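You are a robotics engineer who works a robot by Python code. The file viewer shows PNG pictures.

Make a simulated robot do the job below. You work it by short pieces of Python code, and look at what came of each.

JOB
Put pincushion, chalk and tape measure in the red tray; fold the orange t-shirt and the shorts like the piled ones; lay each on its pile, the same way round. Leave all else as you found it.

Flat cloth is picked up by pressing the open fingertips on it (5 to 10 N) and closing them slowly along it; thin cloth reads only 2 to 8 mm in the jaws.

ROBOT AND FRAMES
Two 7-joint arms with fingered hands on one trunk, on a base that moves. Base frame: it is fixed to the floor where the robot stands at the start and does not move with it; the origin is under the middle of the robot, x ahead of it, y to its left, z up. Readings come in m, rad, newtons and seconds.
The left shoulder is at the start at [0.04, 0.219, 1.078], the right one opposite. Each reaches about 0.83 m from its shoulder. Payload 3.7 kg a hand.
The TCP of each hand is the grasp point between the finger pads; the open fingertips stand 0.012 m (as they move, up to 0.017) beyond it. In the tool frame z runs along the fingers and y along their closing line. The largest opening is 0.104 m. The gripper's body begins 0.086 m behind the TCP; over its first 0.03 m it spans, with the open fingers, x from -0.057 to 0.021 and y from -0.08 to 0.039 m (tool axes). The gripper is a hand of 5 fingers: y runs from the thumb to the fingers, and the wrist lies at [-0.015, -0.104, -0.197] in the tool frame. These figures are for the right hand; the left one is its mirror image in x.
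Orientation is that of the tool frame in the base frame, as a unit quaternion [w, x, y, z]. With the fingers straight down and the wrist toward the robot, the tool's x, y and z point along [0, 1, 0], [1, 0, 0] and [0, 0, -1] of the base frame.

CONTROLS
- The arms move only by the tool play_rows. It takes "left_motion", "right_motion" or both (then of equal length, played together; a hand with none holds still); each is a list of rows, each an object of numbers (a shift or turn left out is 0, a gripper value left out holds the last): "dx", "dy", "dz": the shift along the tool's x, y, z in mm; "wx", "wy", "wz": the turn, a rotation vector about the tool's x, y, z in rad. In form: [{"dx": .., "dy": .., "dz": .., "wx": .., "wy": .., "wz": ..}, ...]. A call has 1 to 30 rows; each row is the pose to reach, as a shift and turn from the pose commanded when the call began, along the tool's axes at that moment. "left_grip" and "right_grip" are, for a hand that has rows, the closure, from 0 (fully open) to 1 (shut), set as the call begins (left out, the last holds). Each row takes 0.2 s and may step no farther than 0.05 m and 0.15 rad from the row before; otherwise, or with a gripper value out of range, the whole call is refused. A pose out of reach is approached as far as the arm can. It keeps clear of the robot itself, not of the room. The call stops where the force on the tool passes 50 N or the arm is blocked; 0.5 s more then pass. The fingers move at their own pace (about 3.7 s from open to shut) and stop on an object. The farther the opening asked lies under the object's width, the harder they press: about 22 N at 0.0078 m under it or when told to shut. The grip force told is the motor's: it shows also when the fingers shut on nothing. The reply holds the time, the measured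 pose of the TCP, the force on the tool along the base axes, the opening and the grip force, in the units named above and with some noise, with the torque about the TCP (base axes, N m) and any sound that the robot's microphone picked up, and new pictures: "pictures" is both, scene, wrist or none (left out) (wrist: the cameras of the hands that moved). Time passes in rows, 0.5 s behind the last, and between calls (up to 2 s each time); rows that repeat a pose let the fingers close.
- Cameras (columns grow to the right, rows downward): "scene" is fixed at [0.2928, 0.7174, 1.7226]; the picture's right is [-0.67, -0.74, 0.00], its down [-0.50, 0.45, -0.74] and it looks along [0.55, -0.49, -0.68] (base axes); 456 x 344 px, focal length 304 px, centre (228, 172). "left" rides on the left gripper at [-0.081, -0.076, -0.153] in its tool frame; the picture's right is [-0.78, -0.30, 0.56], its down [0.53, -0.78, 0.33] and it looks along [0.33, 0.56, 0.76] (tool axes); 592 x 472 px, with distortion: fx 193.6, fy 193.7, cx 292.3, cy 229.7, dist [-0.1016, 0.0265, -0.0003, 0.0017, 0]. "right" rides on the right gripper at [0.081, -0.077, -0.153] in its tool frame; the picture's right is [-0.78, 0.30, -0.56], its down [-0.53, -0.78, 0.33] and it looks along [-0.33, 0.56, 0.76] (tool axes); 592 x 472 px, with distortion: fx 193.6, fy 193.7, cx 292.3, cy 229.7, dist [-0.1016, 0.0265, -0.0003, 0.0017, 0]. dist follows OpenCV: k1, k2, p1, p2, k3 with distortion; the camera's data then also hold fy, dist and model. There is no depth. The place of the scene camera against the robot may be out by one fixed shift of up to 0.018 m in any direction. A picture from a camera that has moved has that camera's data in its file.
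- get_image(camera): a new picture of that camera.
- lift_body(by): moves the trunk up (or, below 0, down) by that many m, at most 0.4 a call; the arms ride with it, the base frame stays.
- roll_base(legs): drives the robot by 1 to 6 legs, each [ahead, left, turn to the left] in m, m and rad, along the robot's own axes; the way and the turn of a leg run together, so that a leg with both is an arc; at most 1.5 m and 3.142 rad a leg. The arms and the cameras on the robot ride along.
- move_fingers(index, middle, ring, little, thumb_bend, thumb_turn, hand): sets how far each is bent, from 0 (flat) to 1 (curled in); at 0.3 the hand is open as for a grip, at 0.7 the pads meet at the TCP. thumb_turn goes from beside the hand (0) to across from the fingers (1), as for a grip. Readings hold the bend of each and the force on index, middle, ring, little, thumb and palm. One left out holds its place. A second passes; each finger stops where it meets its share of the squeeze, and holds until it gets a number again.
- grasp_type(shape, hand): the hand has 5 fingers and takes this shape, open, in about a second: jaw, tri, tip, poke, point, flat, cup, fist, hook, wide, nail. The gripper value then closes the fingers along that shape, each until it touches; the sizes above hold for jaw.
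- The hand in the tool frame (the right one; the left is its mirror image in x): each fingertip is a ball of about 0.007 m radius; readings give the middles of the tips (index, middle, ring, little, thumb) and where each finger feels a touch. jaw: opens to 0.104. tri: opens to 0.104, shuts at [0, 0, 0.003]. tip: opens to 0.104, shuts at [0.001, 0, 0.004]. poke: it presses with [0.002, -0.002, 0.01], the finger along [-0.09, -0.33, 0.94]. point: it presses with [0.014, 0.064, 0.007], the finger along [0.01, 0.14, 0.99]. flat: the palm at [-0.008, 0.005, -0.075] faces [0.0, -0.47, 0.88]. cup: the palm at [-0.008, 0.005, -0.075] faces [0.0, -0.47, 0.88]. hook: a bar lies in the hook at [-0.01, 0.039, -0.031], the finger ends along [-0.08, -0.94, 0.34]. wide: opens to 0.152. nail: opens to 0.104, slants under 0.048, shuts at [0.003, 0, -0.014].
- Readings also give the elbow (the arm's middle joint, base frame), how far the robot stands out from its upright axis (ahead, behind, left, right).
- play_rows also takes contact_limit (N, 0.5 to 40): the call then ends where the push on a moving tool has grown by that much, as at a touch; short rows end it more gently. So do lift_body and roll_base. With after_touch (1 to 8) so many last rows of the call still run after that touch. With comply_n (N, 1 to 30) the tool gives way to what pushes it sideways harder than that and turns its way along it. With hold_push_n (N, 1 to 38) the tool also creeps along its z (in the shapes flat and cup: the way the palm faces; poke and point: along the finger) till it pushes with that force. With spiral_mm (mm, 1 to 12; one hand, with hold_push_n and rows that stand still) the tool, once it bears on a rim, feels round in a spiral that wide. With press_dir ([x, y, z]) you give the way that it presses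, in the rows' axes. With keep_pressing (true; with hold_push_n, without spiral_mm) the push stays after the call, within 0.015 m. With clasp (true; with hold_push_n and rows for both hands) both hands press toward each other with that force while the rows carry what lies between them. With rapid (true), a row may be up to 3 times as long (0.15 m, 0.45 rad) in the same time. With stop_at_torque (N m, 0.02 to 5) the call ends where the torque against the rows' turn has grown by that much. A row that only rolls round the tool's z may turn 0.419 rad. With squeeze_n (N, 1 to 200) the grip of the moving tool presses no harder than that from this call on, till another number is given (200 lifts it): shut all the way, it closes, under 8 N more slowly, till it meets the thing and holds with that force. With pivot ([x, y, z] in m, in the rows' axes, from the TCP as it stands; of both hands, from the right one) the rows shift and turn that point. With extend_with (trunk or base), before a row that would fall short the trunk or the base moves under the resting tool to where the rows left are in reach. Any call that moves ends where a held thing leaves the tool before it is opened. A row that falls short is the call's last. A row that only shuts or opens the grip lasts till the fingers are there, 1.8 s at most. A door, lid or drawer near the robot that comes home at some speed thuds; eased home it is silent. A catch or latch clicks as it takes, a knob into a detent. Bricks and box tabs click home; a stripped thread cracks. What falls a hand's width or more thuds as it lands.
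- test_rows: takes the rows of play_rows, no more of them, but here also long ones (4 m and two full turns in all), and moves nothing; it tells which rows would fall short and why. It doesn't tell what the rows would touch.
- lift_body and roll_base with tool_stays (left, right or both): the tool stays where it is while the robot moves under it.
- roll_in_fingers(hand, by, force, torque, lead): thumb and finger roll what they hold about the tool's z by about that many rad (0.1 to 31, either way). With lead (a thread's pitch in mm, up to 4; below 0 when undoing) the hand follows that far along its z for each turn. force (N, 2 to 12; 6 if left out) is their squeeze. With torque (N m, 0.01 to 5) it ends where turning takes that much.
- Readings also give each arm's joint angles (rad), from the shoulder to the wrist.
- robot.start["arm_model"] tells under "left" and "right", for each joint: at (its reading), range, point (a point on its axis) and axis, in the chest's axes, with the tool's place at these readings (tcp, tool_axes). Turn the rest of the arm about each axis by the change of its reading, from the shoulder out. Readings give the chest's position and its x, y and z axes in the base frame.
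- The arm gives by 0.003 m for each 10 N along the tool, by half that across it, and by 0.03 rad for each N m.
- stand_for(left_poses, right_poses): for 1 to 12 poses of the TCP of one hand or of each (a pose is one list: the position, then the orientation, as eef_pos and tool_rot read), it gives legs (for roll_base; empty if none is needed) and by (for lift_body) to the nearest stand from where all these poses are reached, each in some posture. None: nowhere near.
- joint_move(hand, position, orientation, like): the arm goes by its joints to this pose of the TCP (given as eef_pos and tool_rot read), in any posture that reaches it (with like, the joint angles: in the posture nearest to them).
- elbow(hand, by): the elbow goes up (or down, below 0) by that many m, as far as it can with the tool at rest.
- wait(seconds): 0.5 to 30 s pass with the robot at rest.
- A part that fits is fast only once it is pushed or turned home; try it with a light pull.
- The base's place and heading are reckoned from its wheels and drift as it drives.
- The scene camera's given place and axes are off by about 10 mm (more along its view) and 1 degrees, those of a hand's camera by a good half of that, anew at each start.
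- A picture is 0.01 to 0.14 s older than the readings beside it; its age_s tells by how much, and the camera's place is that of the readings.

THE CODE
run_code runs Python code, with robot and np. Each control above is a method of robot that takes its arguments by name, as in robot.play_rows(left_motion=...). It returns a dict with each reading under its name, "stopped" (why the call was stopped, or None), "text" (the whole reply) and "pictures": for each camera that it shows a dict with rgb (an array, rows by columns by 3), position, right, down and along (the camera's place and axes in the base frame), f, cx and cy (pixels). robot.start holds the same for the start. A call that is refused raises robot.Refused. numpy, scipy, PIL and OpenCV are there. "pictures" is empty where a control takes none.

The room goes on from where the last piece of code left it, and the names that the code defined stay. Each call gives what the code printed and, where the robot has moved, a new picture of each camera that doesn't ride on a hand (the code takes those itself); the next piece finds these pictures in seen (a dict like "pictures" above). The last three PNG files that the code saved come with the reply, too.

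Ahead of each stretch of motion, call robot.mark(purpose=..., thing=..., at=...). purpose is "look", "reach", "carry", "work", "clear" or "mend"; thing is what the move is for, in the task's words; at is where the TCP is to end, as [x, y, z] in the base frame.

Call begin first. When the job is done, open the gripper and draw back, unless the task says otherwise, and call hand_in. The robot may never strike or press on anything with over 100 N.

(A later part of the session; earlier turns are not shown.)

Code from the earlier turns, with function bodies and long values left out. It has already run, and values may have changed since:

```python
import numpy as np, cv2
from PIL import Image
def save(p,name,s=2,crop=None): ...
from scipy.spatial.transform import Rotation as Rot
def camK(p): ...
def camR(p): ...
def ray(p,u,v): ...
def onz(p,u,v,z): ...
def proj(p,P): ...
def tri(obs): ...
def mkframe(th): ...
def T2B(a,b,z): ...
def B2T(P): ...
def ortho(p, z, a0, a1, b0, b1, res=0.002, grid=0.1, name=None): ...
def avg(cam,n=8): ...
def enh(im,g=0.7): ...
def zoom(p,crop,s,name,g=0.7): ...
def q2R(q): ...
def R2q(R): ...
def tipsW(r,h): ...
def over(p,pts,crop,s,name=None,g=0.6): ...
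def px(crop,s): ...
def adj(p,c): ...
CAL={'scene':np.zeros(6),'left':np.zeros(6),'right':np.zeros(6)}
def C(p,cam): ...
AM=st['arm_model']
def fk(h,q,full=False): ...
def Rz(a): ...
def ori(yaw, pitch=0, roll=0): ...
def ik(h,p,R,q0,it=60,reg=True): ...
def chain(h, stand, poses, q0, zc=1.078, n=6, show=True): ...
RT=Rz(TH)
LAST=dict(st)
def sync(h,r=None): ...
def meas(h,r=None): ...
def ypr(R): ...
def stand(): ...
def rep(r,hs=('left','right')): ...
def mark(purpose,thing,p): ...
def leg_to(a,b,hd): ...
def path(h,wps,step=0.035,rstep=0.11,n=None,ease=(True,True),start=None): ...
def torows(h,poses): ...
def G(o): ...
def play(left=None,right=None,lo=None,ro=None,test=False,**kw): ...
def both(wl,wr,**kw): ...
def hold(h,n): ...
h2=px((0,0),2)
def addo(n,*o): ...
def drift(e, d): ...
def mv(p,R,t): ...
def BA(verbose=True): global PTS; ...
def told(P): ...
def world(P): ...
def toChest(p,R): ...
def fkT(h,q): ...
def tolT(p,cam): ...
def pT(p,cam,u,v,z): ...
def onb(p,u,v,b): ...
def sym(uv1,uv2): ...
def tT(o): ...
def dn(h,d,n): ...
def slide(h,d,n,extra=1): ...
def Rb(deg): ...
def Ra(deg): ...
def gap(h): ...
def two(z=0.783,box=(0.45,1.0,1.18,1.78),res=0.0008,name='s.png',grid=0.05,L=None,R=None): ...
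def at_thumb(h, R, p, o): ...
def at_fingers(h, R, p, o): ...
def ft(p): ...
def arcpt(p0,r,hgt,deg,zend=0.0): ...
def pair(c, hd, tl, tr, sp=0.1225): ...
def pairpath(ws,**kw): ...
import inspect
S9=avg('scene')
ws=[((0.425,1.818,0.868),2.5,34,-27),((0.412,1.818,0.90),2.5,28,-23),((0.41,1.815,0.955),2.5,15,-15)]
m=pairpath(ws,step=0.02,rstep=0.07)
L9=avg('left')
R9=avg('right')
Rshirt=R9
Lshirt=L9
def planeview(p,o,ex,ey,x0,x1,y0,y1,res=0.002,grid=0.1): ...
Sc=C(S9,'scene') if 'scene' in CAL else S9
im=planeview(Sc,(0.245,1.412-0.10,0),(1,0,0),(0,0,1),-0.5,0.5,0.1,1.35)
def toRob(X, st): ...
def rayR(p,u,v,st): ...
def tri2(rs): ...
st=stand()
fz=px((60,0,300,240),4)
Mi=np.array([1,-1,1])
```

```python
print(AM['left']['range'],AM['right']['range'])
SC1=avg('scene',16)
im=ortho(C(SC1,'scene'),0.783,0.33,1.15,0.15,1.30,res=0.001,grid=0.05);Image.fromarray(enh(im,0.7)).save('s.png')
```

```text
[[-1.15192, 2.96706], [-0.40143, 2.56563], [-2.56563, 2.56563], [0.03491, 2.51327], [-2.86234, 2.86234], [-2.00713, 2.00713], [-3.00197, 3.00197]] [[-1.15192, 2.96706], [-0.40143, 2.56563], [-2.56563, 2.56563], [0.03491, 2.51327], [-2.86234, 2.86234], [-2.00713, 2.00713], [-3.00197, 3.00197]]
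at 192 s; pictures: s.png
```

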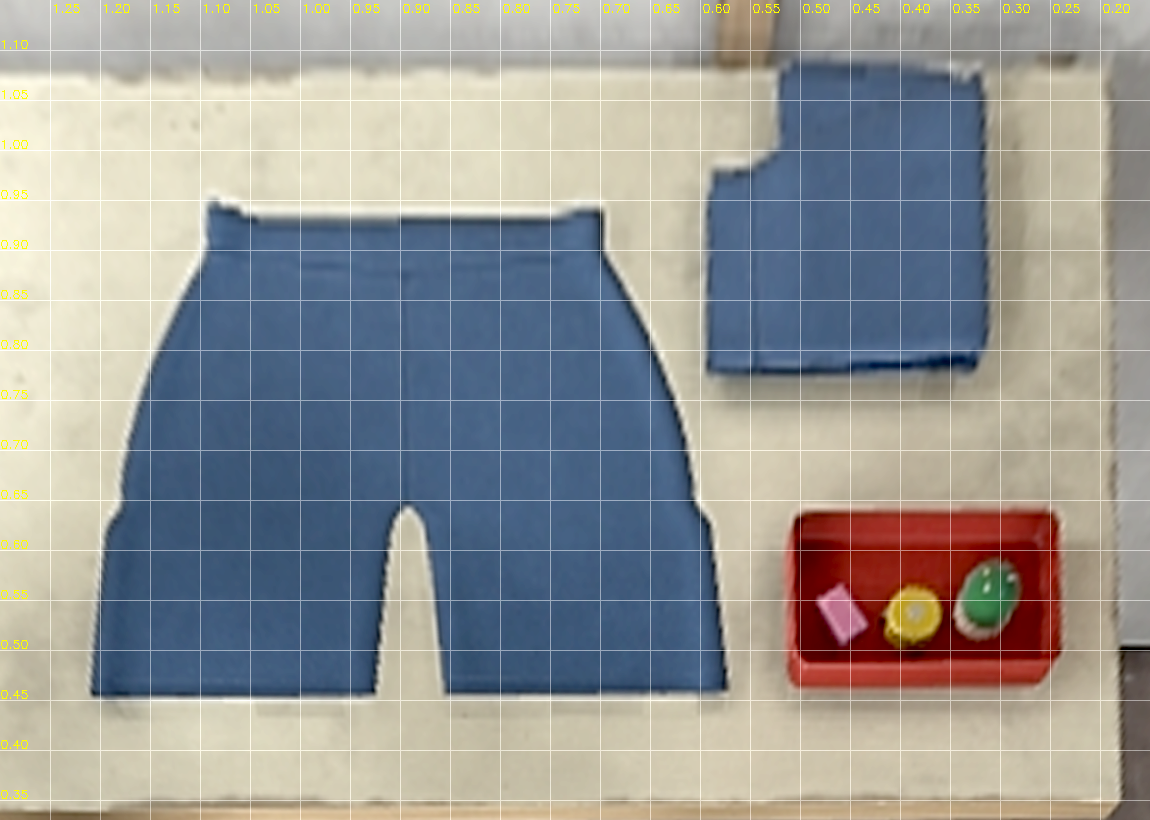

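```python
def chain2(h,seq,q0,zc=1.16,n=5,show=True):
    # seq: list of (stand,p,R)
    q=np.array(q0,float);rg=np.array(AM[h]['range']);out=[]
    for st,p,R in seq:
        Rb_=Rz(np.radians(st[2]));o=np.array([st[0],st[1],zc])
        pc=Rb_.T@(np.array(p)-o);Rc=Rb_.T@R;t0,R0_=fk(h,q);rv=Rot.from_matrix(Rc@R0_.T).as_rotvec();worst=0
        for s in np.linspace(0,1,n+1)[1:]:
            q,e,er,P=ik(h,t0+(pc-t0)*s,Rot.from_rotvec(rv*s).as_matrix()@R0_,q);worst=max(worst,e+0.25*er)
        d=np.linalg.norm(P[5]-P[1]);mg=np.minimum(q-rg[:,0],rg[:,1]-q).min()
        out.append((worst,d,mg,q.copy(),P@Rb_.T+o))
        if show: print(h[0],np.round(p,3),'rel',pc.round(2),'err %.3f'%worst,'sw %.3f'%d,'q',q.round(2),'marg %.2f'%mg,'elb',(Rb_@P[3]+o).round(2))
    return out
bc=0.893
def foldseq(s1,s2,rollL=15,rollR=0):
    d=(s1[1]-s2[1])/2
    Ls=[(s1,(0.90,bc+0.16,0.85),ori(-90,0,rollL)),(s1,(0.90,bc+0.16,0.795),ori(-90,0,rollL)),(s1,(0.90,bc+d,0.89),ori(-90,0,rollL)),(s2,(0.90,bc-d,0.89),ori(-90,0,rollL)),(s2,(0.90,bc-0.16,0.805),ori(-90,-25,rollL)),(s2,(0.90,bc-0.215,0.80),ori(-90,0,rollL))]
    Rs=[(s1,(0.485,bc+0.275,0.85),ori(90,0,rollR)),(s1,(0.485,bc+0.275,0.795),ori(90,0,rollR)),(s1,(0.485,bc+d+0.02,0.99),ori(90,10,rollR)),(s2,(0.485,bc-d+0.02,0.99),ori(90,10,rollR)),(s2,(0.485,bc-0.275,0.805),ori(90,25,rollR)),(s2,(0.485,bc-0.33,0.80),ori(90,0,rollR))]
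    return Ls,Rs
qL=LAST['left_joint angles'];qR=LAST['right_joint angles']
for s1,s2 in [((0.24,1.17,-40),(0.24,0.95,-40)),((0.24,1.12,-30),(0.24,0.90,-30))]:
    print(s1,s2);Ls,Rs=foldseq(s1,s2)
    chain2('left',Ls,qL,1.12);chain2('right',Rs,qR,1.12)
```

```text
(0.24, 1.17, -40) (0.24, 0.95, -40)
l [0.9   1.053 0.85 ] rel [ 0.58  0.33 -0.27] err 0.000 sw 0.484 q [ 1.21  1.04 -1.28  1.45  1.52 -0.85 -0.63] marg 1.07 elb [0.71 1.41 1.06]
l [0.9   1.053 0.795] rel [ 0.58  0.33 -0.33] err 0.000 sw 0.496 q [ 1.11  1.   -1.3   1.38  1.52 -0.73 -0.68] marg 1.13 elb [0.71 1.4  1.04]
l [0.9   1.003 0.89 ] rel [ 0.61  0.3  -0.23] err 0.000 sw 0.498 q [ 1.32  0.91 -1.28  1.37  1.48 -0.94 -0.55] marg 1.07 elb [0.72 1.36 1.07]
l [0.9   0.783 0.89 ] rel [ 0.61  0.3  -0.23] err 0.000 sw 0.498 q [ 1.32  0.91 -1.28  1.37  1.48 -0.94 -0.55] marg 1.07 elb [0.72 1.14 1.07]
l [0.9   0.733 0.805] rel [ 0.65  0.26 -0.32] err 0.000 sw 0.578 q [ 1.37  0.42 -1.47  0.79  1.34 -1.16 -0.61] marg 0.76 elb [0.71 0.99 1.06]
l [0.9   0.678 0.8  ] rel [ 0.68  0.22 -0.32] err 0.000 sw 0.563 q [ 1.23  0.53 -1.31  0.93  1.43 -0.79 -0.64] marg 0.90 elb [0.71 1.03 1.03]
r [0.485 1.168 0.85 ] rel [ 0.19  0.16 -0.27] err 0.000 sw 0.387 q [ 1.15 -0.01 -1.48  1.9   1.46 -1.2  -0.44] marg 0.39 elb [0.37 0.81 0.99]
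r [0.485 1.168 0.795] rel [ 0.19  0.16 -0.33] err 0.000 sw 0.401 q [ 1.06  0.01 -1.57  1.84  1.38 -1.13 -0.52] marg 0.41 elb [0.35 0.81 0.96]
r [0.485 1.023 0.99 ] rel [ 0.28  0.04 -0.13] err 0.000 sw 0.385 q [ 1.29  0.36 -1.1   1.91  2.   -1.4  -0.73] marg 0.60 elb [0.29 0.72 1.05]
r [0.485 0.803 0.99 ] rel [ 0.28  0.04 -0.13] err 0.000 sw 0.385 q [ 1.29  0.36 -1.1   1.91  2.   -1.4  -0.73] marg 0.60 elb [0.29 0.5  1.05]
r [0.485 0.618 0.805] rel [ 0.4  -0.1  -0.32] err 0.000 sw 0.520 q [ 0.94  0.54 -1.07  1.24  2.1  -1.66 -1.67] marg 0.35 elb [0.21 0.49 0.96]
r [0.485 0.563 0.8  ] rel [ 0.44 -0.14 -0.32] err 0.000 sw 0.492 q [ 1.07  0.61 -1.17  1.41  1.8  -1.59 -1.55] marg 0.42 elb [0.21 0.47 1.  ]
(0.24, 1.12, -30) (0.24, 0.9, -30)
l [0.9   1.053 0.85 ] rel [ 0.61  0.27 -0.27] err 0.000 sw 0.503 q [ 1.24  0.87 -1.29  1.34  1.59 -0.89 -0.78] marg 1.11 elb [0.68 1.39 1.05]
l [0.9   1.053 0.795] rel [ 0.61  0.27 -0.33] err 0.000 sw 0.514 q [ 1.15  0.84 -1.3   1.27  1.59 -0.79 -0.85] marg 1.21 elb [0.68 1.38 1.03]
l [0.9   1.003 0.89 ] rel [ 0.63  0.23 -0.23] err 0.000 sw 0.515 q [ 1.35  0.75 -1.3   1.27  1.55 -0.96 -0.69] marg 1.04 elb [0.69 1.35 1.07]
l [0.9   0.783 0.89 ] rel [ 0.63  0.23 -0.23] err 0.000 sw 0.515 q [ 1.35  0.75 -1.3   1.27  1.55 -0.96 -0.69] marg 1.04 elb [0.69 1.13 1.07]
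l [0.9   0.733 0.805] rel [ 0.66  0.19 -0.32] err 0.000 sw 0.587 q [ 1.39  0.26 -1.5   0.7   1.39 -1.15 -0.73] marg 0.66 elb [0.68 0.97 1.06]
l [0.9   0.678 0.8  ] rel [ 0.68  0.14 -0.32] err 0.000 sw 0.573 q [ 1.26  0.37 -1.33  0.84  1.51 -0.81 -0.8 ] marg 0.78 elb [0.68 1.01 1.03]
r [0.485 1.168 0.85 ] rel [ 0.19  0.16 -0.27] err 0.000 sw 0.376 q [ 1.15 -0.01 -1.5   1.95  1.33 -1.15 -0.21] marg 0.40 elb [0.43 0.78 0.99]
r [0.485 1.168 0.795] rel [ 0.19  0.16 -0.33] err 0.000 sw 0.390 q [ 1.06  0.02 -1.59  1.89  1.24 -1.07 -0.28] marg 0.42 elb [0.41 0.79 0.96]
r [0.485 1.023 0.99 ] rel [ 0.26  0.04 -0.13] err 0.000 sw 0.340 q [ 1.29  0.45 -1.1   2.1   1.91 -1.26 -0.49] marg 0.42 elb [0.35 0.66 1.05]
r [0.485 0.803 0.99 ] rel [ 0.26  0.04 -0.13] err 0.000 sw 0.340 q [ 1.29  0.45 -1.1   2.1   1.91 -1.26 -0.49] marg 0.42 elb [0.35 0.44 1.05]
r [0.485 0.618 0.805] rel [ 0.35 -0.12 -0.32] err 0.000 sw 0.456 q [ 0.79  0.8  -1.02  1.59  2.14 -1.43 -1.55] marg 0.58 elb [0.21 0.42 0.96]
r [0.485 0.563 0.8  ] rel [ 0.38 -0.17 -0.32] err 0.000 sw 0.426 q [ 0.95  0.85 -1.12  1.73  1.81 -1.43 -1.35] marg 0.57 elb [0.21 0.4  1.  ]
at 192 s; pictures: none, as the robot has not moved
```

```python
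s1,s2=(0.24,1.16,-42),(0.24,0.95,-42)
Ls,Rs=foldseq(s1,s2)
oL=chain2('left',Ls,qL,1.14,show=False);oR=chain2('right',Rs,qR,1.14,show=False)
print([round(o[1],3) for o in oL],[round(o[1],3) for o in oR],[round(o[2],2) for o in oR])
def placeseq(s2,s3,rl,rr,tl=-20,tr=25,yl=-90,yr=90):
    Ls=[(s2,(0.80,0.80,0.90),ori(-135)),(s2,(0.66,0.868,0.80),ori(-180)),(s2,(0.66,0.868,1.12),ori(-180)),(s3,(0.80,0.62,1.10),ori(yl,0,rl)),(s3,(0.80,0.55,1.0),ori(yl,tl/2,rl)),(s3,(0.80,0.42,0.9),ori(yl,tl,rl)),(s3,(0.80,0.335,0.83),ori(yl,tl,rl))]
    Rs=[(s2,(0.55,0.60,0.90),ori(45)),(s2,(0.66,0.655,0.80),ori(0)),(s2,(0.66,0.655,1.12),ori(0)),(s3,(1.013,0.62,1.10),ori(yr,10,rr)),(s3,(1.013,0.55,1.0),ori(yr,15,rr)),(s3,(1.013,0.42,0.9),ori(yr,tr,rr)),(s3,(1.013,0.335,0.83),ori(yr,tr,rr))]
    return Ls,Rs
for s3,rl,rr in [((0.34,0.48,10),15,-25),((0.36,0.50,0),10,-25)]:
    print(s3);Ls,Rs=placeseq(s2,s3,rl,rr)
    chain2('left',Ls,oL[-1][3],1.14);chain2('right',Rs,oR[-1][3],1.14)
```

```text
[np.float64(0.478), np.float64(0.492), np.float64(0.491), np.float64(0.491), np.float64(0.574), np.float64(0.56)] [np.float64(0.399), np.float64(0.415), np.float64(0.389), np.float64(0.389), np.float64(0.534), np.float64(0.504)] [np.float64(0.34), np.float64(0.36), np.float64(0.62), np.float64(0.62), np.float64(0.34), np.float64(0.44)]
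(0.34, 0.48, 10)
l [0.8 0.8 0.9] rel [ 0.52  0.26 -0.24] err 0.000 sw 0.521 q [ 1.26  0.85 -1.18  1.23  1.95 -1.47 -1.29] marg 0.54 elb [0.73 1.11 1.08]
l [0.66  0.868 0.8  ] rel [ 0.37  0.22 -0.34] err 0.000 sw 0.443 q [ 1.04  0.9  -1.29  1.65  1.88 -1.55 -1.73] marg 0.46 elb [0.71 1.14 1.04]
l [0.66  0.868 1.12 ] rel [ 0.37  0.22 -0.02] err 0.000 sw 0.456 q [ 1.71  0.85 -1.18  1.59  2.4  -1.99 -1.3 ] marg 0.02 elb [0.73 1.11 1.18]
l [0.8  0.62 1.1 ] rel [ 0.48  0.06 -0.04] err 0.000 sw 0.451 q [ 1.51  0.54 -0.96  1.61  1.77 -1.5  -0.72] marg 0.51 elb [0.59 0.9  1.13]
l [0.8  0.55 1.  ] rel [ 0.47 -0.01 -0.14] err 0.000 sw 0.437 q [ 1.44  0.38 -1.17  1.68  1.51 -1.41 -0.59] marg 0.60 elb [0.62 0.85 1.11]
l [0.8  0.42 0.9 ] rel [ 0.44 -0.14 -0.24] err 0.000 sw 0.493 q [ 1.39 -0.05 -1.42  1.4   1.26 -1.34 -0.44] marg 0.35 elb [0.65 0.72 1.08]
l [0.8   0.335 0.83 ] rel [ 0.43 -0.22 -0.31] err 0.000 sw 0.548 q [ 1.28 -0.33 -1.52  1.05  1.17 -1.2  -0.48] marg 0.07 elb [0.64 0.63 1.06]
r [0.55 0.6  0.9 ] rel [ 0.46 -0.05 -0.24] err 0.000 sw 0.441 q [ 1.18  0.6  -1.16  1.66  1.61 -1.22 -0.58] marg 0.78 elb [0.2  0.47 1.04]
r [0.66  0.655 0.8  ] rel [ 0.51  0.06 -0.34] err 0.000 sw 0.472 q [ 1.06  0.26 -1.34  1.51  0.77 -1.04  0.52] marg 0.67 elb [0.28 0.53 0.99]
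r [0.66  0.655 1.12 ] rel [ 0.51  0.06 -0.02] err 0.000 sw 0.483 q [ 1.62  0.17 -1.04  1.45  1.23 -1.55  0.47] marg 0.46 elb [0.33 0.52 1.17]
r [1.013 0.62  1.1  ] rel [ 0.69  0.02 -0.04] err 0.000 sw 0.582 q [ 1.58  0.09 -0.94  0.75  1.42 -1.14 -0.95] marg 0.49 elb [0.73 0.32 1.15]
r [1.013 0.55  1.   ] rel [ 0.67 -0.05 -0.14] err 0.000 sw 0.543 q [ 1.27  0.35 -0.89  1.09  1.46 -1.01 -1.  ] marg 0.75 elb [0.72 0.23 1.06]
r [1.013 0.42  0.9  ] rel [ 0.65 -0.18 -0.24] err 0.000 sw 0.540 q [ 0.93  0.58 -0.66  1.11  1.79 -0.97 -1.46] marg 0.98 elb [0.67 0.15 0.99]
r [1.013 0.335 0.83 ] rel [ 0.64 -0.26 -0.31] err 0.000 sw 0.569 q [ 0.84  0.62 -0.56  0.88  1.92 -1.09 -1.8 ] marg 0.84 elb [0.65 0.14 0.97]
(0.36, 0.5, 0)
l [0.8 0.8 0.9] rel [ 0.52  0.26 -0.24] err 0.000 sw 0.521 q [ 1.26  0.85 -1.18  1.23  1.95 -1.47 -1.29] marg 0.54 elb [0.73 1.11 1.08]
l [0.66  0.868 0.8  ] rel [ 0.37  0.22 -0.34] err 0.000 sw 0.443 q [ 1.04  0.9  -1.29  1.65  1.88 -1.55 -1.73] marg 0.46 elb [0.71 1.14 1.04]
l [0.66  0.868 1.12 ] rel [ 0.37  0.22 -0.02] err 0.000 sw 0.456 q [ 1.71  0.85 -1.18  1.59  2.4  -1.99 -1.3 ] marg 0.02 elb [0.73 1.11 1.18]
l [0.8  0.62 1.1 ] rel [ 0.44  0.12 -0.04] err 0.000 sw 0.413 q [ 1.5   0.76 -0.94  1.79  1.84 -1.51 -0.53] marg 0.50 elb [0.64 0.93 1.13]
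l [0.8  0.55 1.  ] rel [ 0.44  0.05 -0.14] err 0.000 sw 0.401 q [ 1.44  0.56 -1.16  1.84  1.56 -1.43 -0.39] marg 0.58 elb [0.68 0.87 1.11]
l [0.8  0.42 0.9 ] rel [ 0.44 -0.08 -0.24] err 0.000 sw 0.467 q [ 1.39  0.11 -1.41  1.53  1.3  -1.38 -0.25] marg 0.51 elb [0.71 0.73 1.09]
l [0.8   0.335 0.83 ] rel [ 0.44 -0.16 -0.31] err 0.000 sw 0.528 q [ 1.29 -0.17 -1.5   1.19  1.2  -1.25 -0.3 ] marg 0.23 elb [0.7  0.65 1.06]
r [0.55 0.6  0.9 ] rel [ 0.46 -0.05 -0.24] err 0.000 sw 0.441 q [ 1.18  0.6  -1.16  1.66  1.61 -1.22 -0.58] marg 0.78 elb [0.2  0.47 1.04]
r [0.66  0.655 0.8  ] rel [ 0.51  0.06 -0.34] err 0.000 sw 0.472 q [ 1.06  0.26 -1.34  1.51  0.77 -1.04  0.52] marg 0.67 elb [0.28 0.53 0.99]
r [0.66  0.655 1.12 ] rel [ 0.51  0.06 -0.02] err 0.000 sw 0.483 q [ 1.62  0.17 -1.04  1.45  1.23 -1.55  0.47] marg 0.46 elb [0.33 0.52 1.17]
r [1.013 0.62  1.1  ] rel [ 0.65  0.12 -0.04] err 0.000 sw 0.594 q [ 1.61 -0.12 -0.93  0.61  1.47 -1.14 -1.06] marg 0.28 elb [0.71 0.34 1.16]
r [1.013 0.55  1.   ] rel [ 0.65  0.05 -0.14] err 0.000 sw 0.557 q [ 1.3   0.15 -0.9   0.98  1.49 -1.03 -1.09] marg 0.55 elb [0.71 0.25 1.07]
r [1.013 0.42  0.9  ] rel [ 0.65 -0.08 -0.24] err 0.000 sw 0.557 q [ 1.01  0.38 -0.7   0.98  1.76 -1.04 -1.54] marg 0.78 elb [0.66 0.18 0.99]
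r [1.013 0.335 0.83 ] rel [ 0.65 -0.16 -0.31] err 0.000 sw 0.587 q [ 0.96  0.41 -0.61  0.69  1.87 -1.17 -1.88] marg 0.66 elb [0.65 0.17 0.98]
at 192 s; pictures: none, as the robot has not moved
```

```python
mark('reach','shorts',(0.90,1.055,0.80))
lg=leg_to(0.24,1.16,-42);print(lg)
rep(robot.roll_base(legs=[lg]));sync('left');sync('right')
L9=avg('left');R9=avg('right')
save(L9,'l.png',2);save(R9,'r.png',2)
two(0.780,(0.33,1.12,0.50,1.30),0.00125)
```

```text
[0.02997005954554354, -0.33864602793693493, -1.4860765716752369]
t 196.1 stopped: None stand [  0.229   1.154 -42.11 ] chest z 1.1601
  left [0.6586 0.9933 0.9553] ypr [-81.5  14.8   0.1] F [ 0.3 -0.2 -0.1] open 0.034 gf 0.1 ff [0.0, 0.0, 0.1, 0.0, 0.1, 0.0] q [ 1.09  1.23 -1.19  2.31  1.   -0.78  0.51]
  right [0.5375 0.977  0.9554] ypr [ 95.3 -14.9   0.1] F [0.6 0.5 0.3] open 0.0348 gf 0.0 ff [0.0, 0.0, 0.1, 0.1, 0.0, 0.0] q [ 1.4   0.12 -1.34  1.66  1.72 -1.55 -0.86]
  NOTE ['cut short: leg 1']
at 196 s; pictures: scene, l.png, r.png, s.png
```

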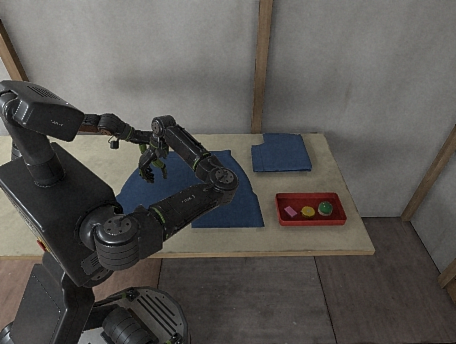

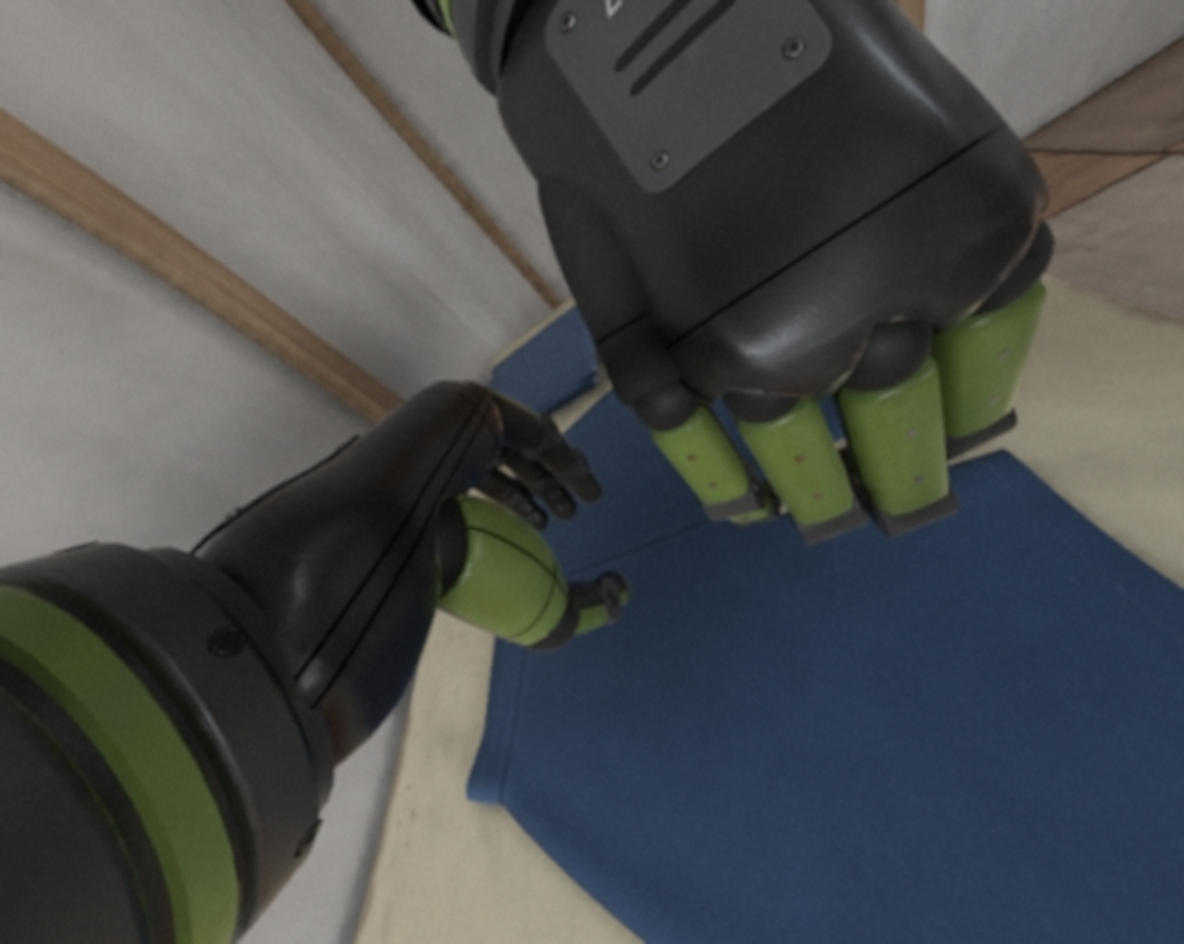

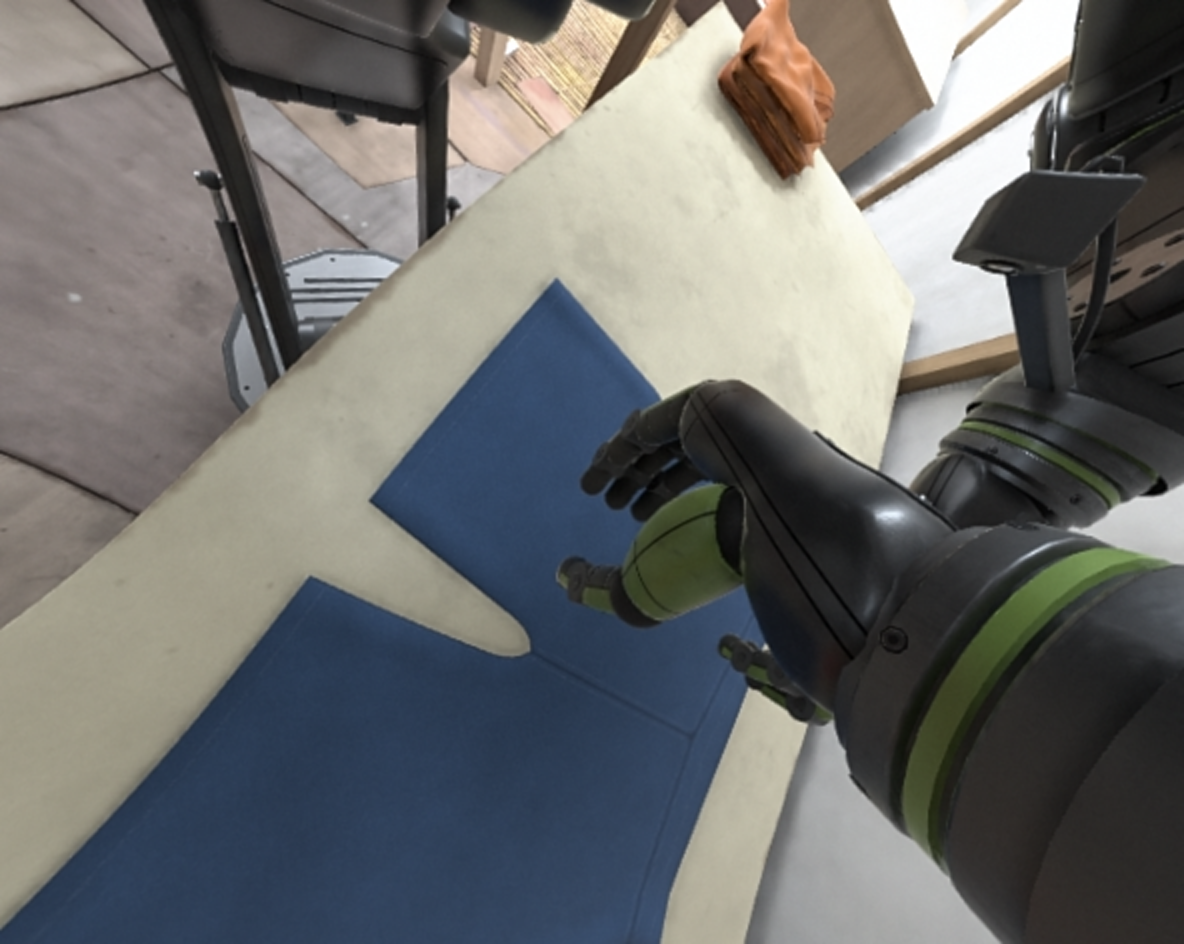

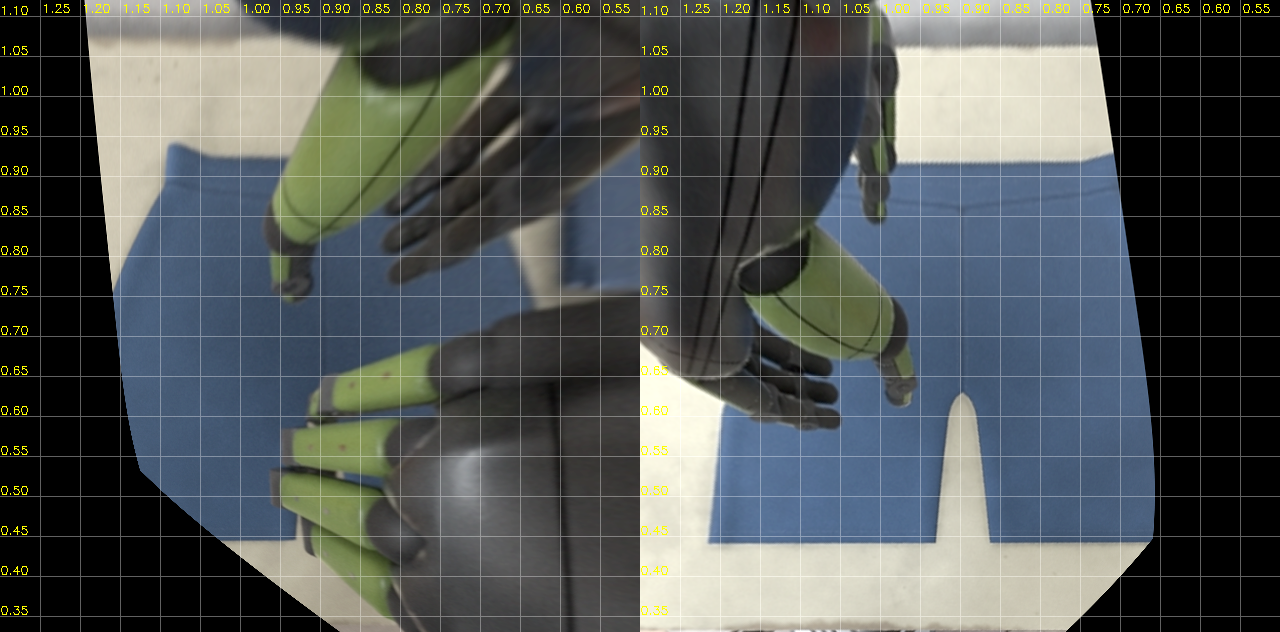

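```python
print(LAST['text'])
zoom(R9,(330,0,450,110),8,'zr.png',0.9)
Image.fromarray(enh(ortho(C(R9,'right'),0.83,0.3,0.8,1.6,2.1,res=0.0008,grid=0.05),0.9)).save('s.png')
Image.fromarray(planeview(C(R9,'right'),(0,1.90,0),(1,0,0),(0,0,1),0.3,0.8,0.7,1.0,res=0.0005,grid=0.05)).save('p.png')
```

```text
time: 196.1
left_eef_pos: [1.1541, 0.2975, 0.9553]
left_tool_rot: [0.124, 0.95, -0.286, -0.036]
left_ft_force: [0.1, -0.3, -0.1]
left_ft_torque: [0.04, 0.03, -0.02]
left_opening: 0.034
left_gripper_force: 0.1
left_shape: jaw
left_bend: [0.57, 0.57, 0.57, 0.57, 0.57, 1.0]
left_finger forces: [0.0, 0.0, 0.1, 0.0, 0.1, 0.0]
left_fingertips: [[-0.0058, 0.0232, 0.0043], [0.0108, 0.0244, 0.0045], [0.0278, 0.0249, 0.0009], [0.0428, 0.0258, -0.0123], [-0.0002, -0.0251, 0.0031]]
left_joint angles: [1.091, 1.232, -1.194, 2.309, 1.005, -0.784, 0.513]
left_elbow: [1.4729, 0.6059, 1.1091]
right_eef_pos: [1.0532, 0.3664, 0.9554]
right_tool_rot: [-0.042, 0.312, 0.941, -0.123]
right_ft_force: [0.8, 0.0, 0.3]
right_ft_torque: [-0.01, 0.09, 0.0]
right_opening: 0.0348
right_gripper_force: 0.0
right_shape: jaw
right_bend: [0.57, 0.57, 0.57, 0.57, 0.57, 1.0]
right_finger forces: [0.0, 0.0, 0.1, 0.1, 0.0, 0.0]
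right_fingertips: [[0.0061, 0.0241, 0.0042], [-0.0111, 0.0241, 0.004], [-0.0277, 0.0233, 0.0003], [-0.0424, 0.0267, -0.0124], [0.0, -0.0238, 0.0034]]
right_joint angles: [1.4, 0.122, -1.337, 1.663, 1.716, -1.548, -0.862]
right_elbow: [0.748, 0.327, 1.1099]
trunk travel left (down, up): [-0.396, 0.075]
robot x, y, heading: [0.9427, 0.7046, -1.468]
stands out: [0.49, 0.35, 0.58, 0.3]
chest position: [0.949, 0.7023, 1.1601]
chest axes: [[0.1055, -0.9944, -0.0009], [0.9944, 0.1056, -0.0012], [0.0013, -0.0008, 1.0]]
cut short: leg 1
at 196 s; pictures: zr.png, s.png, p.png
```

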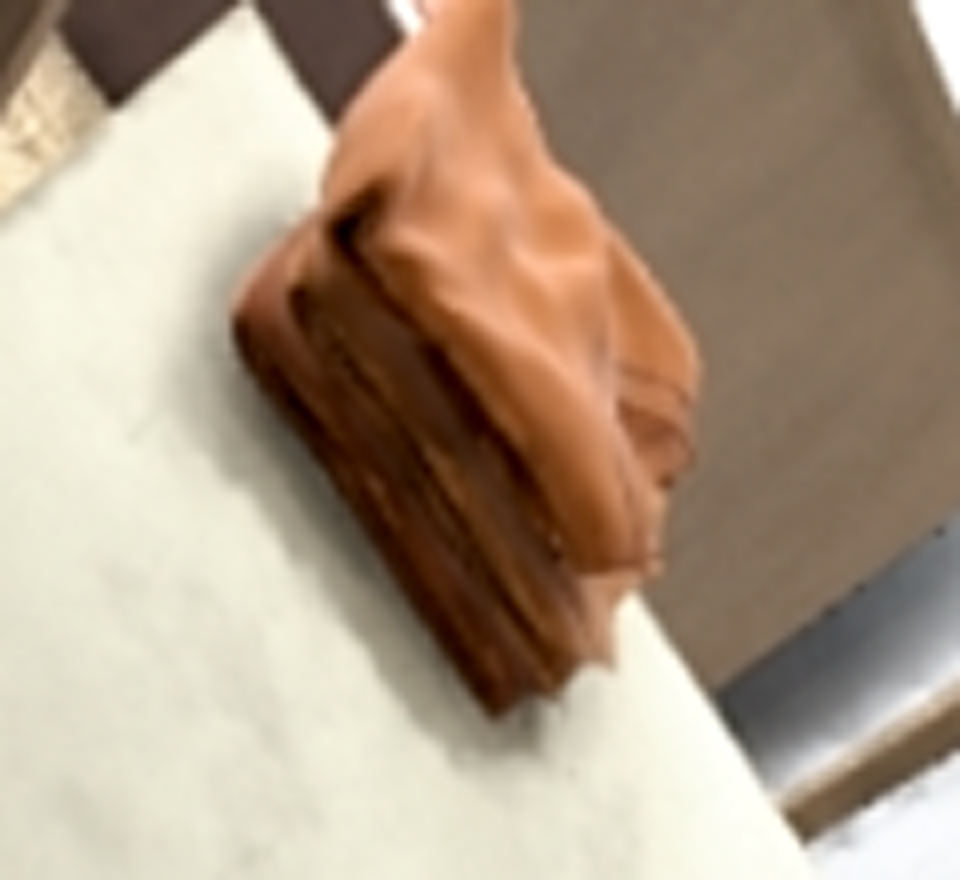

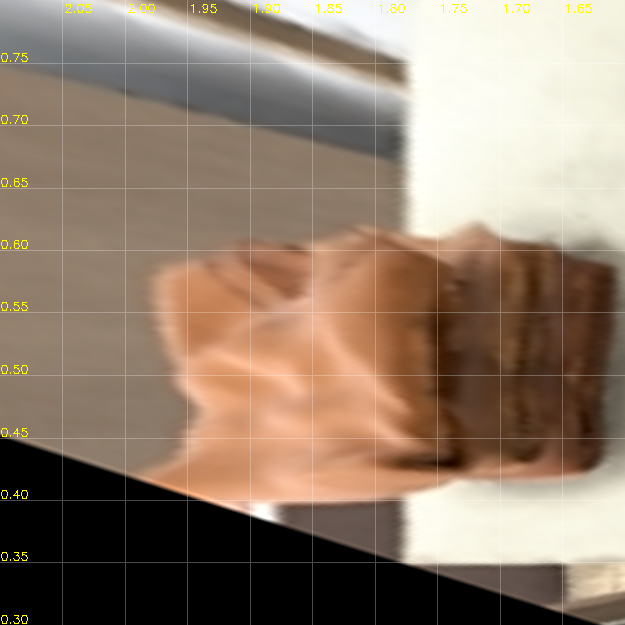

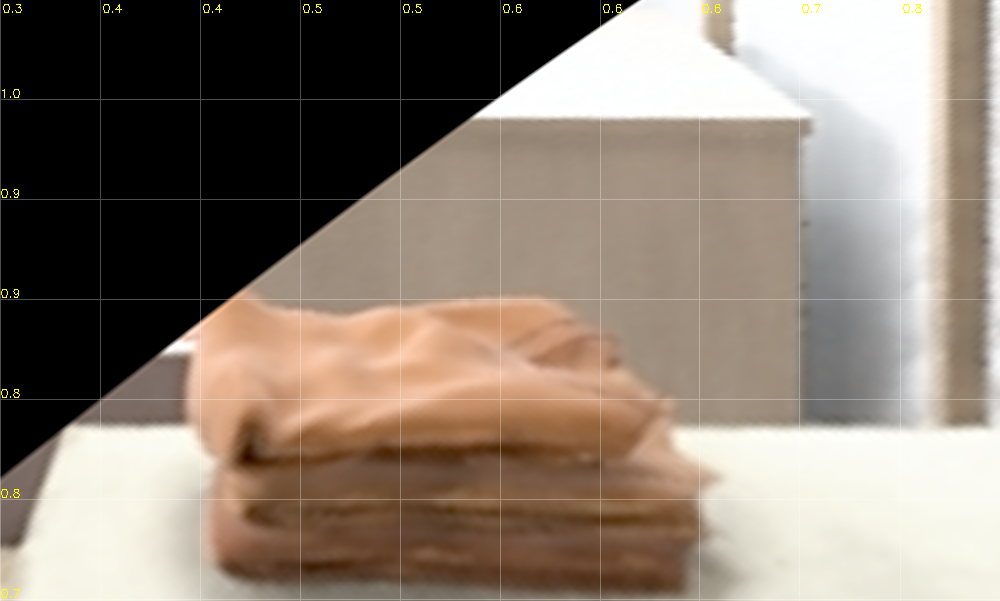

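```python
g=robot.get_image(camera='right');print({k:v for k,v in g.items() if k not in('pictures',)})
X,e=tri([(C(Rshirt,'right'),*h2(585,815)),(C(Lshirt,'left'),*h2(610,442))]);print(B2T(X).round(3),e)
X,e=tri([(C(Rshirt,'right'),*h2(585,815)),(C(R9,'right'),*px((330,0,450,110),8)(695,360))]);print(B2T(X).round(3),e)
X,e=tri([(C(Lshirt,'left'),*h2(668,615)),(C(R9,'right'),*px((330,0,450,110),8)(470,0))]);print(B2T(X).round(3),e)
print(R9['position'],g['pictures']['right']['position'])
p,R=meas('right');print(RT@(p+R@np.array([0.081,-0.077,-0.153])))
```

```text
{'stopped': None, 'text': 'taken', 'taken': ''}
[0.58  1.904 0.856] [0.0003, 0.0003]
[0.579 1.909 0.848] [0.0042, 0.0042]
[0.407 1.894 0.846] [0.0, 0.0]
[0.9674 0.3877 1.1218] [0.9674 0.3877 1.1218]
[0.9676734  0.38655457 1.12326302]
at 196 s; pictures: none, as the robot has not moved
```

```python
SC2=avg('scene',10)
a=ortho(C(L9,'left'),0.783,0.82,1.0,0.98,1.18,res=0.0003,grid=0.02);b=ortho(C(R9,'right'),0.783,0.40,0.58,1.08,1.28,res=0.0003,grid=0.02)
Image.fromarray(enh(np.hstack([a,b]),0.7)).save('s.png')
zoom(L9,(215,360,285,430),10,'zl.png',0.6);zoom(R9,(240,125,340,215),8,'zr.png',0.7)
for nm,(l,r_) in dict(innerL=((1003,450),(371,500))).items():
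    X,e=tri([(C(L9,'left'),*h2(*l)),(C(R9,'right'),*h2(*r_))]);print(nm,B2T(X).round(4),e)
```

```text
Traceback (most recent call last):
  File "code81", line 4, in <module>
    Image.fromarray(enh(np.hstack([a,b]),0.7)).save('s.png')
                        ~~~~~~~~~^^^^^^^
ValueError: all the input array dimensions except for the concatenation axis must match exactly, but along dimension 0, the array at index 0 has size 601 and the array at index 1 has size 600
at 196 s; pictures: none, as the robot has not moved
```

```python
def hs(*ims):
    n=min(i.shape[0] for i in ims);return np.hstack([i[:n] for i in ims])
Image.fromarray(enh(hs(a,b),0.7)).save('s.png')
zoom(L9,(215,360,285,430),10,'zl.png',0.6);zoom(R9,(240,125,340,215),8,'zr.png',0.7)
for nm,(l,r_) in dict(innerL=((1003,450),(371,500))).items():
    X,e=tri([(C(L9,'left'),*h2(*l)),(C(R9,'right'),*h2(*r_))]);print(nm,B2T(X).round(4),e)
```

```text
innerL [0.4443 0.9314 0.7777] [0.002, 0.002]
at 196 s; pictures: s.png, zl.png, zr.png
```

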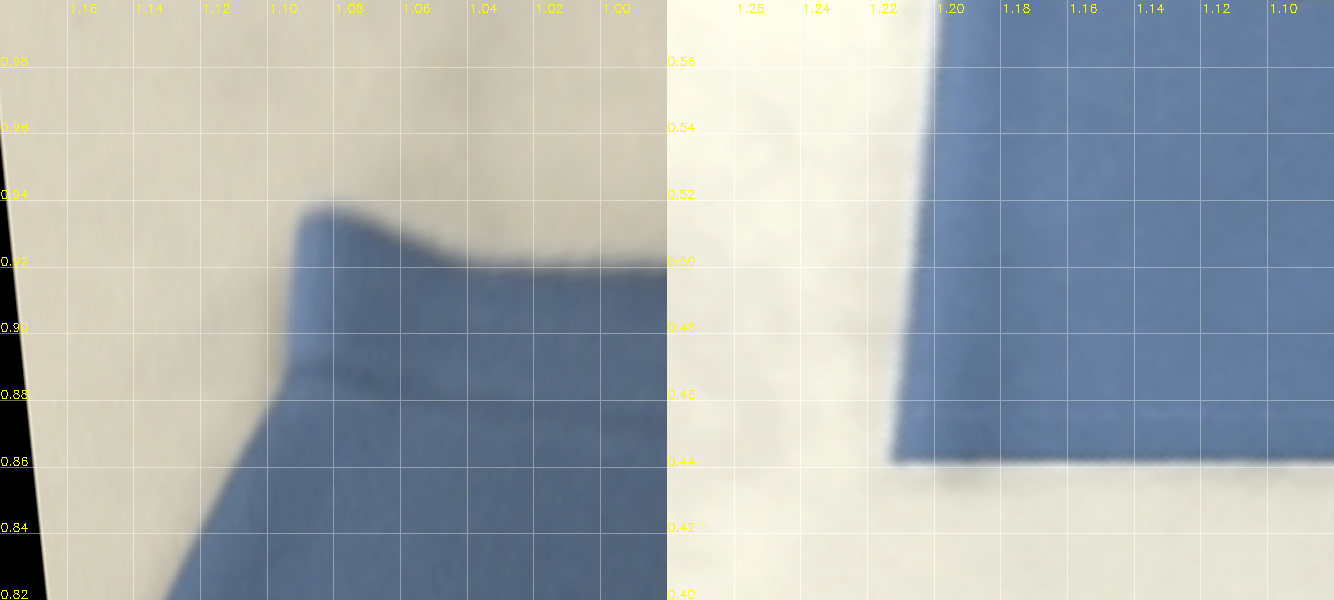

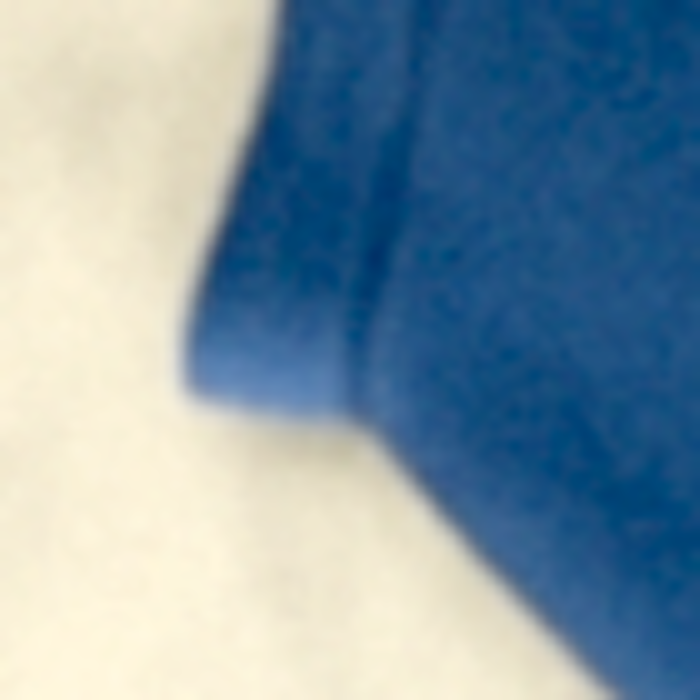

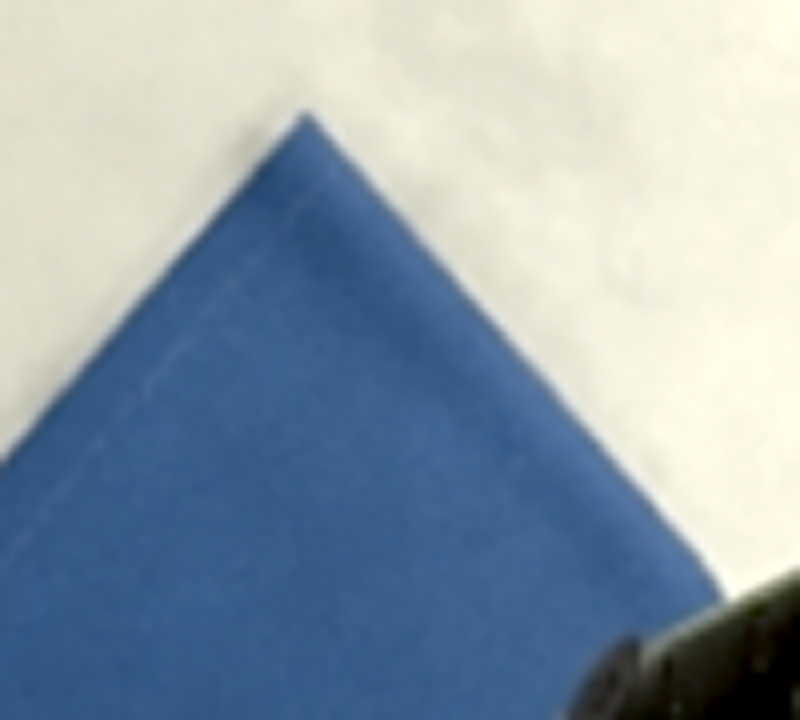

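```python
PL=np.array([0.889,1.066,0.803]);PR=np.array([0.474,1.178,0.799])
m=both([((0.80,1.04,0.915),ori(-87,6)),(PL+[-0.008,0,0.04],ori(-90)),(PL,None)],[((0.495,1.10,0.91),ori(92,-6)),(PR+[0,-0.008,0.04],ori(90)),(PR,None)],step=0.03,rstep=0.09)
print(len(m['left']));r=play(**m,test=True)
```

```text
13
TEST every row is in reach
left fingertips at the last pose, as now bent (base frame): [[1.353, 0.183, 0.799], [1.365, 0.172, 0.799], [1.377, 0.16, 0.802], [1.388, 0.149, 0.815], [1.39, 0.216, 0.8]]
right fingertips at the last pose, as now bent (base frame): [[1.152, 0.58, 0.795], [1.164, 0.569, 0.795], [1.176, 0.558, 0.799], [1.189, 0.549, 0.811], [1.124, 0.54, 0.796]]
at 196 s; pictures: scene
```

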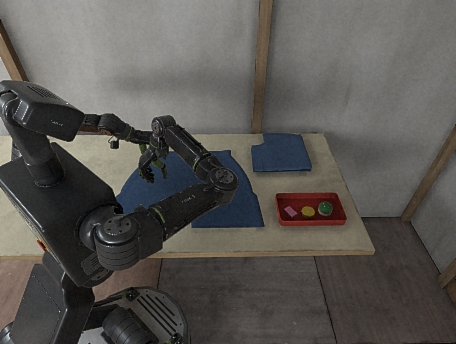

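```python
r=play(**m,lo=0.040,ro=0.046)
L9=avg('left');R9=avg('right')
save(L9,'l.png',2);save(R9,'r.png',2)
a=ortho(C(L9,'left'),0.783,0.80,1.0,0.98,1.18,res=0.0004,grid=0.02);b=ortho(C(R9,'right'),0.780,0.40,0.60,1.08,1.28,res=0.0004,grid=0.02)
Image.fromarray(enh(hs(a,b),0.7)).save('s.png')
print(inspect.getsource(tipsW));print(tipsW('left').round(3),tipsW('right').round(3))
```

```text
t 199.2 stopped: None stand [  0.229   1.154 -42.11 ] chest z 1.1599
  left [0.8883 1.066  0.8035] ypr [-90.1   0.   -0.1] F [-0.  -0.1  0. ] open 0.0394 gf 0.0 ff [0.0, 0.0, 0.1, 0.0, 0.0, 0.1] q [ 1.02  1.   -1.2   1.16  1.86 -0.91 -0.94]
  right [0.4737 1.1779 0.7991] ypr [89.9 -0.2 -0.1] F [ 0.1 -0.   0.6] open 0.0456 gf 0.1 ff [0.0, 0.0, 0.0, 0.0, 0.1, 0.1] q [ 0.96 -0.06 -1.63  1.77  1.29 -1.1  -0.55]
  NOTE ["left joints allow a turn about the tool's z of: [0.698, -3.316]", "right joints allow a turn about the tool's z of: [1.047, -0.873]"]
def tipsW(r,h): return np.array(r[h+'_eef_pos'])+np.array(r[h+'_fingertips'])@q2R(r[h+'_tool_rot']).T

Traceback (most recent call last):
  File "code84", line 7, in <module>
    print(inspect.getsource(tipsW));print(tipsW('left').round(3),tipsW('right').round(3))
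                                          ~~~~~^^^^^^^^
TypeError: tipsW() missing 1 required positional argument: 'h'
at 199 s; pictures: scene, l.png, r.png, s.png
```

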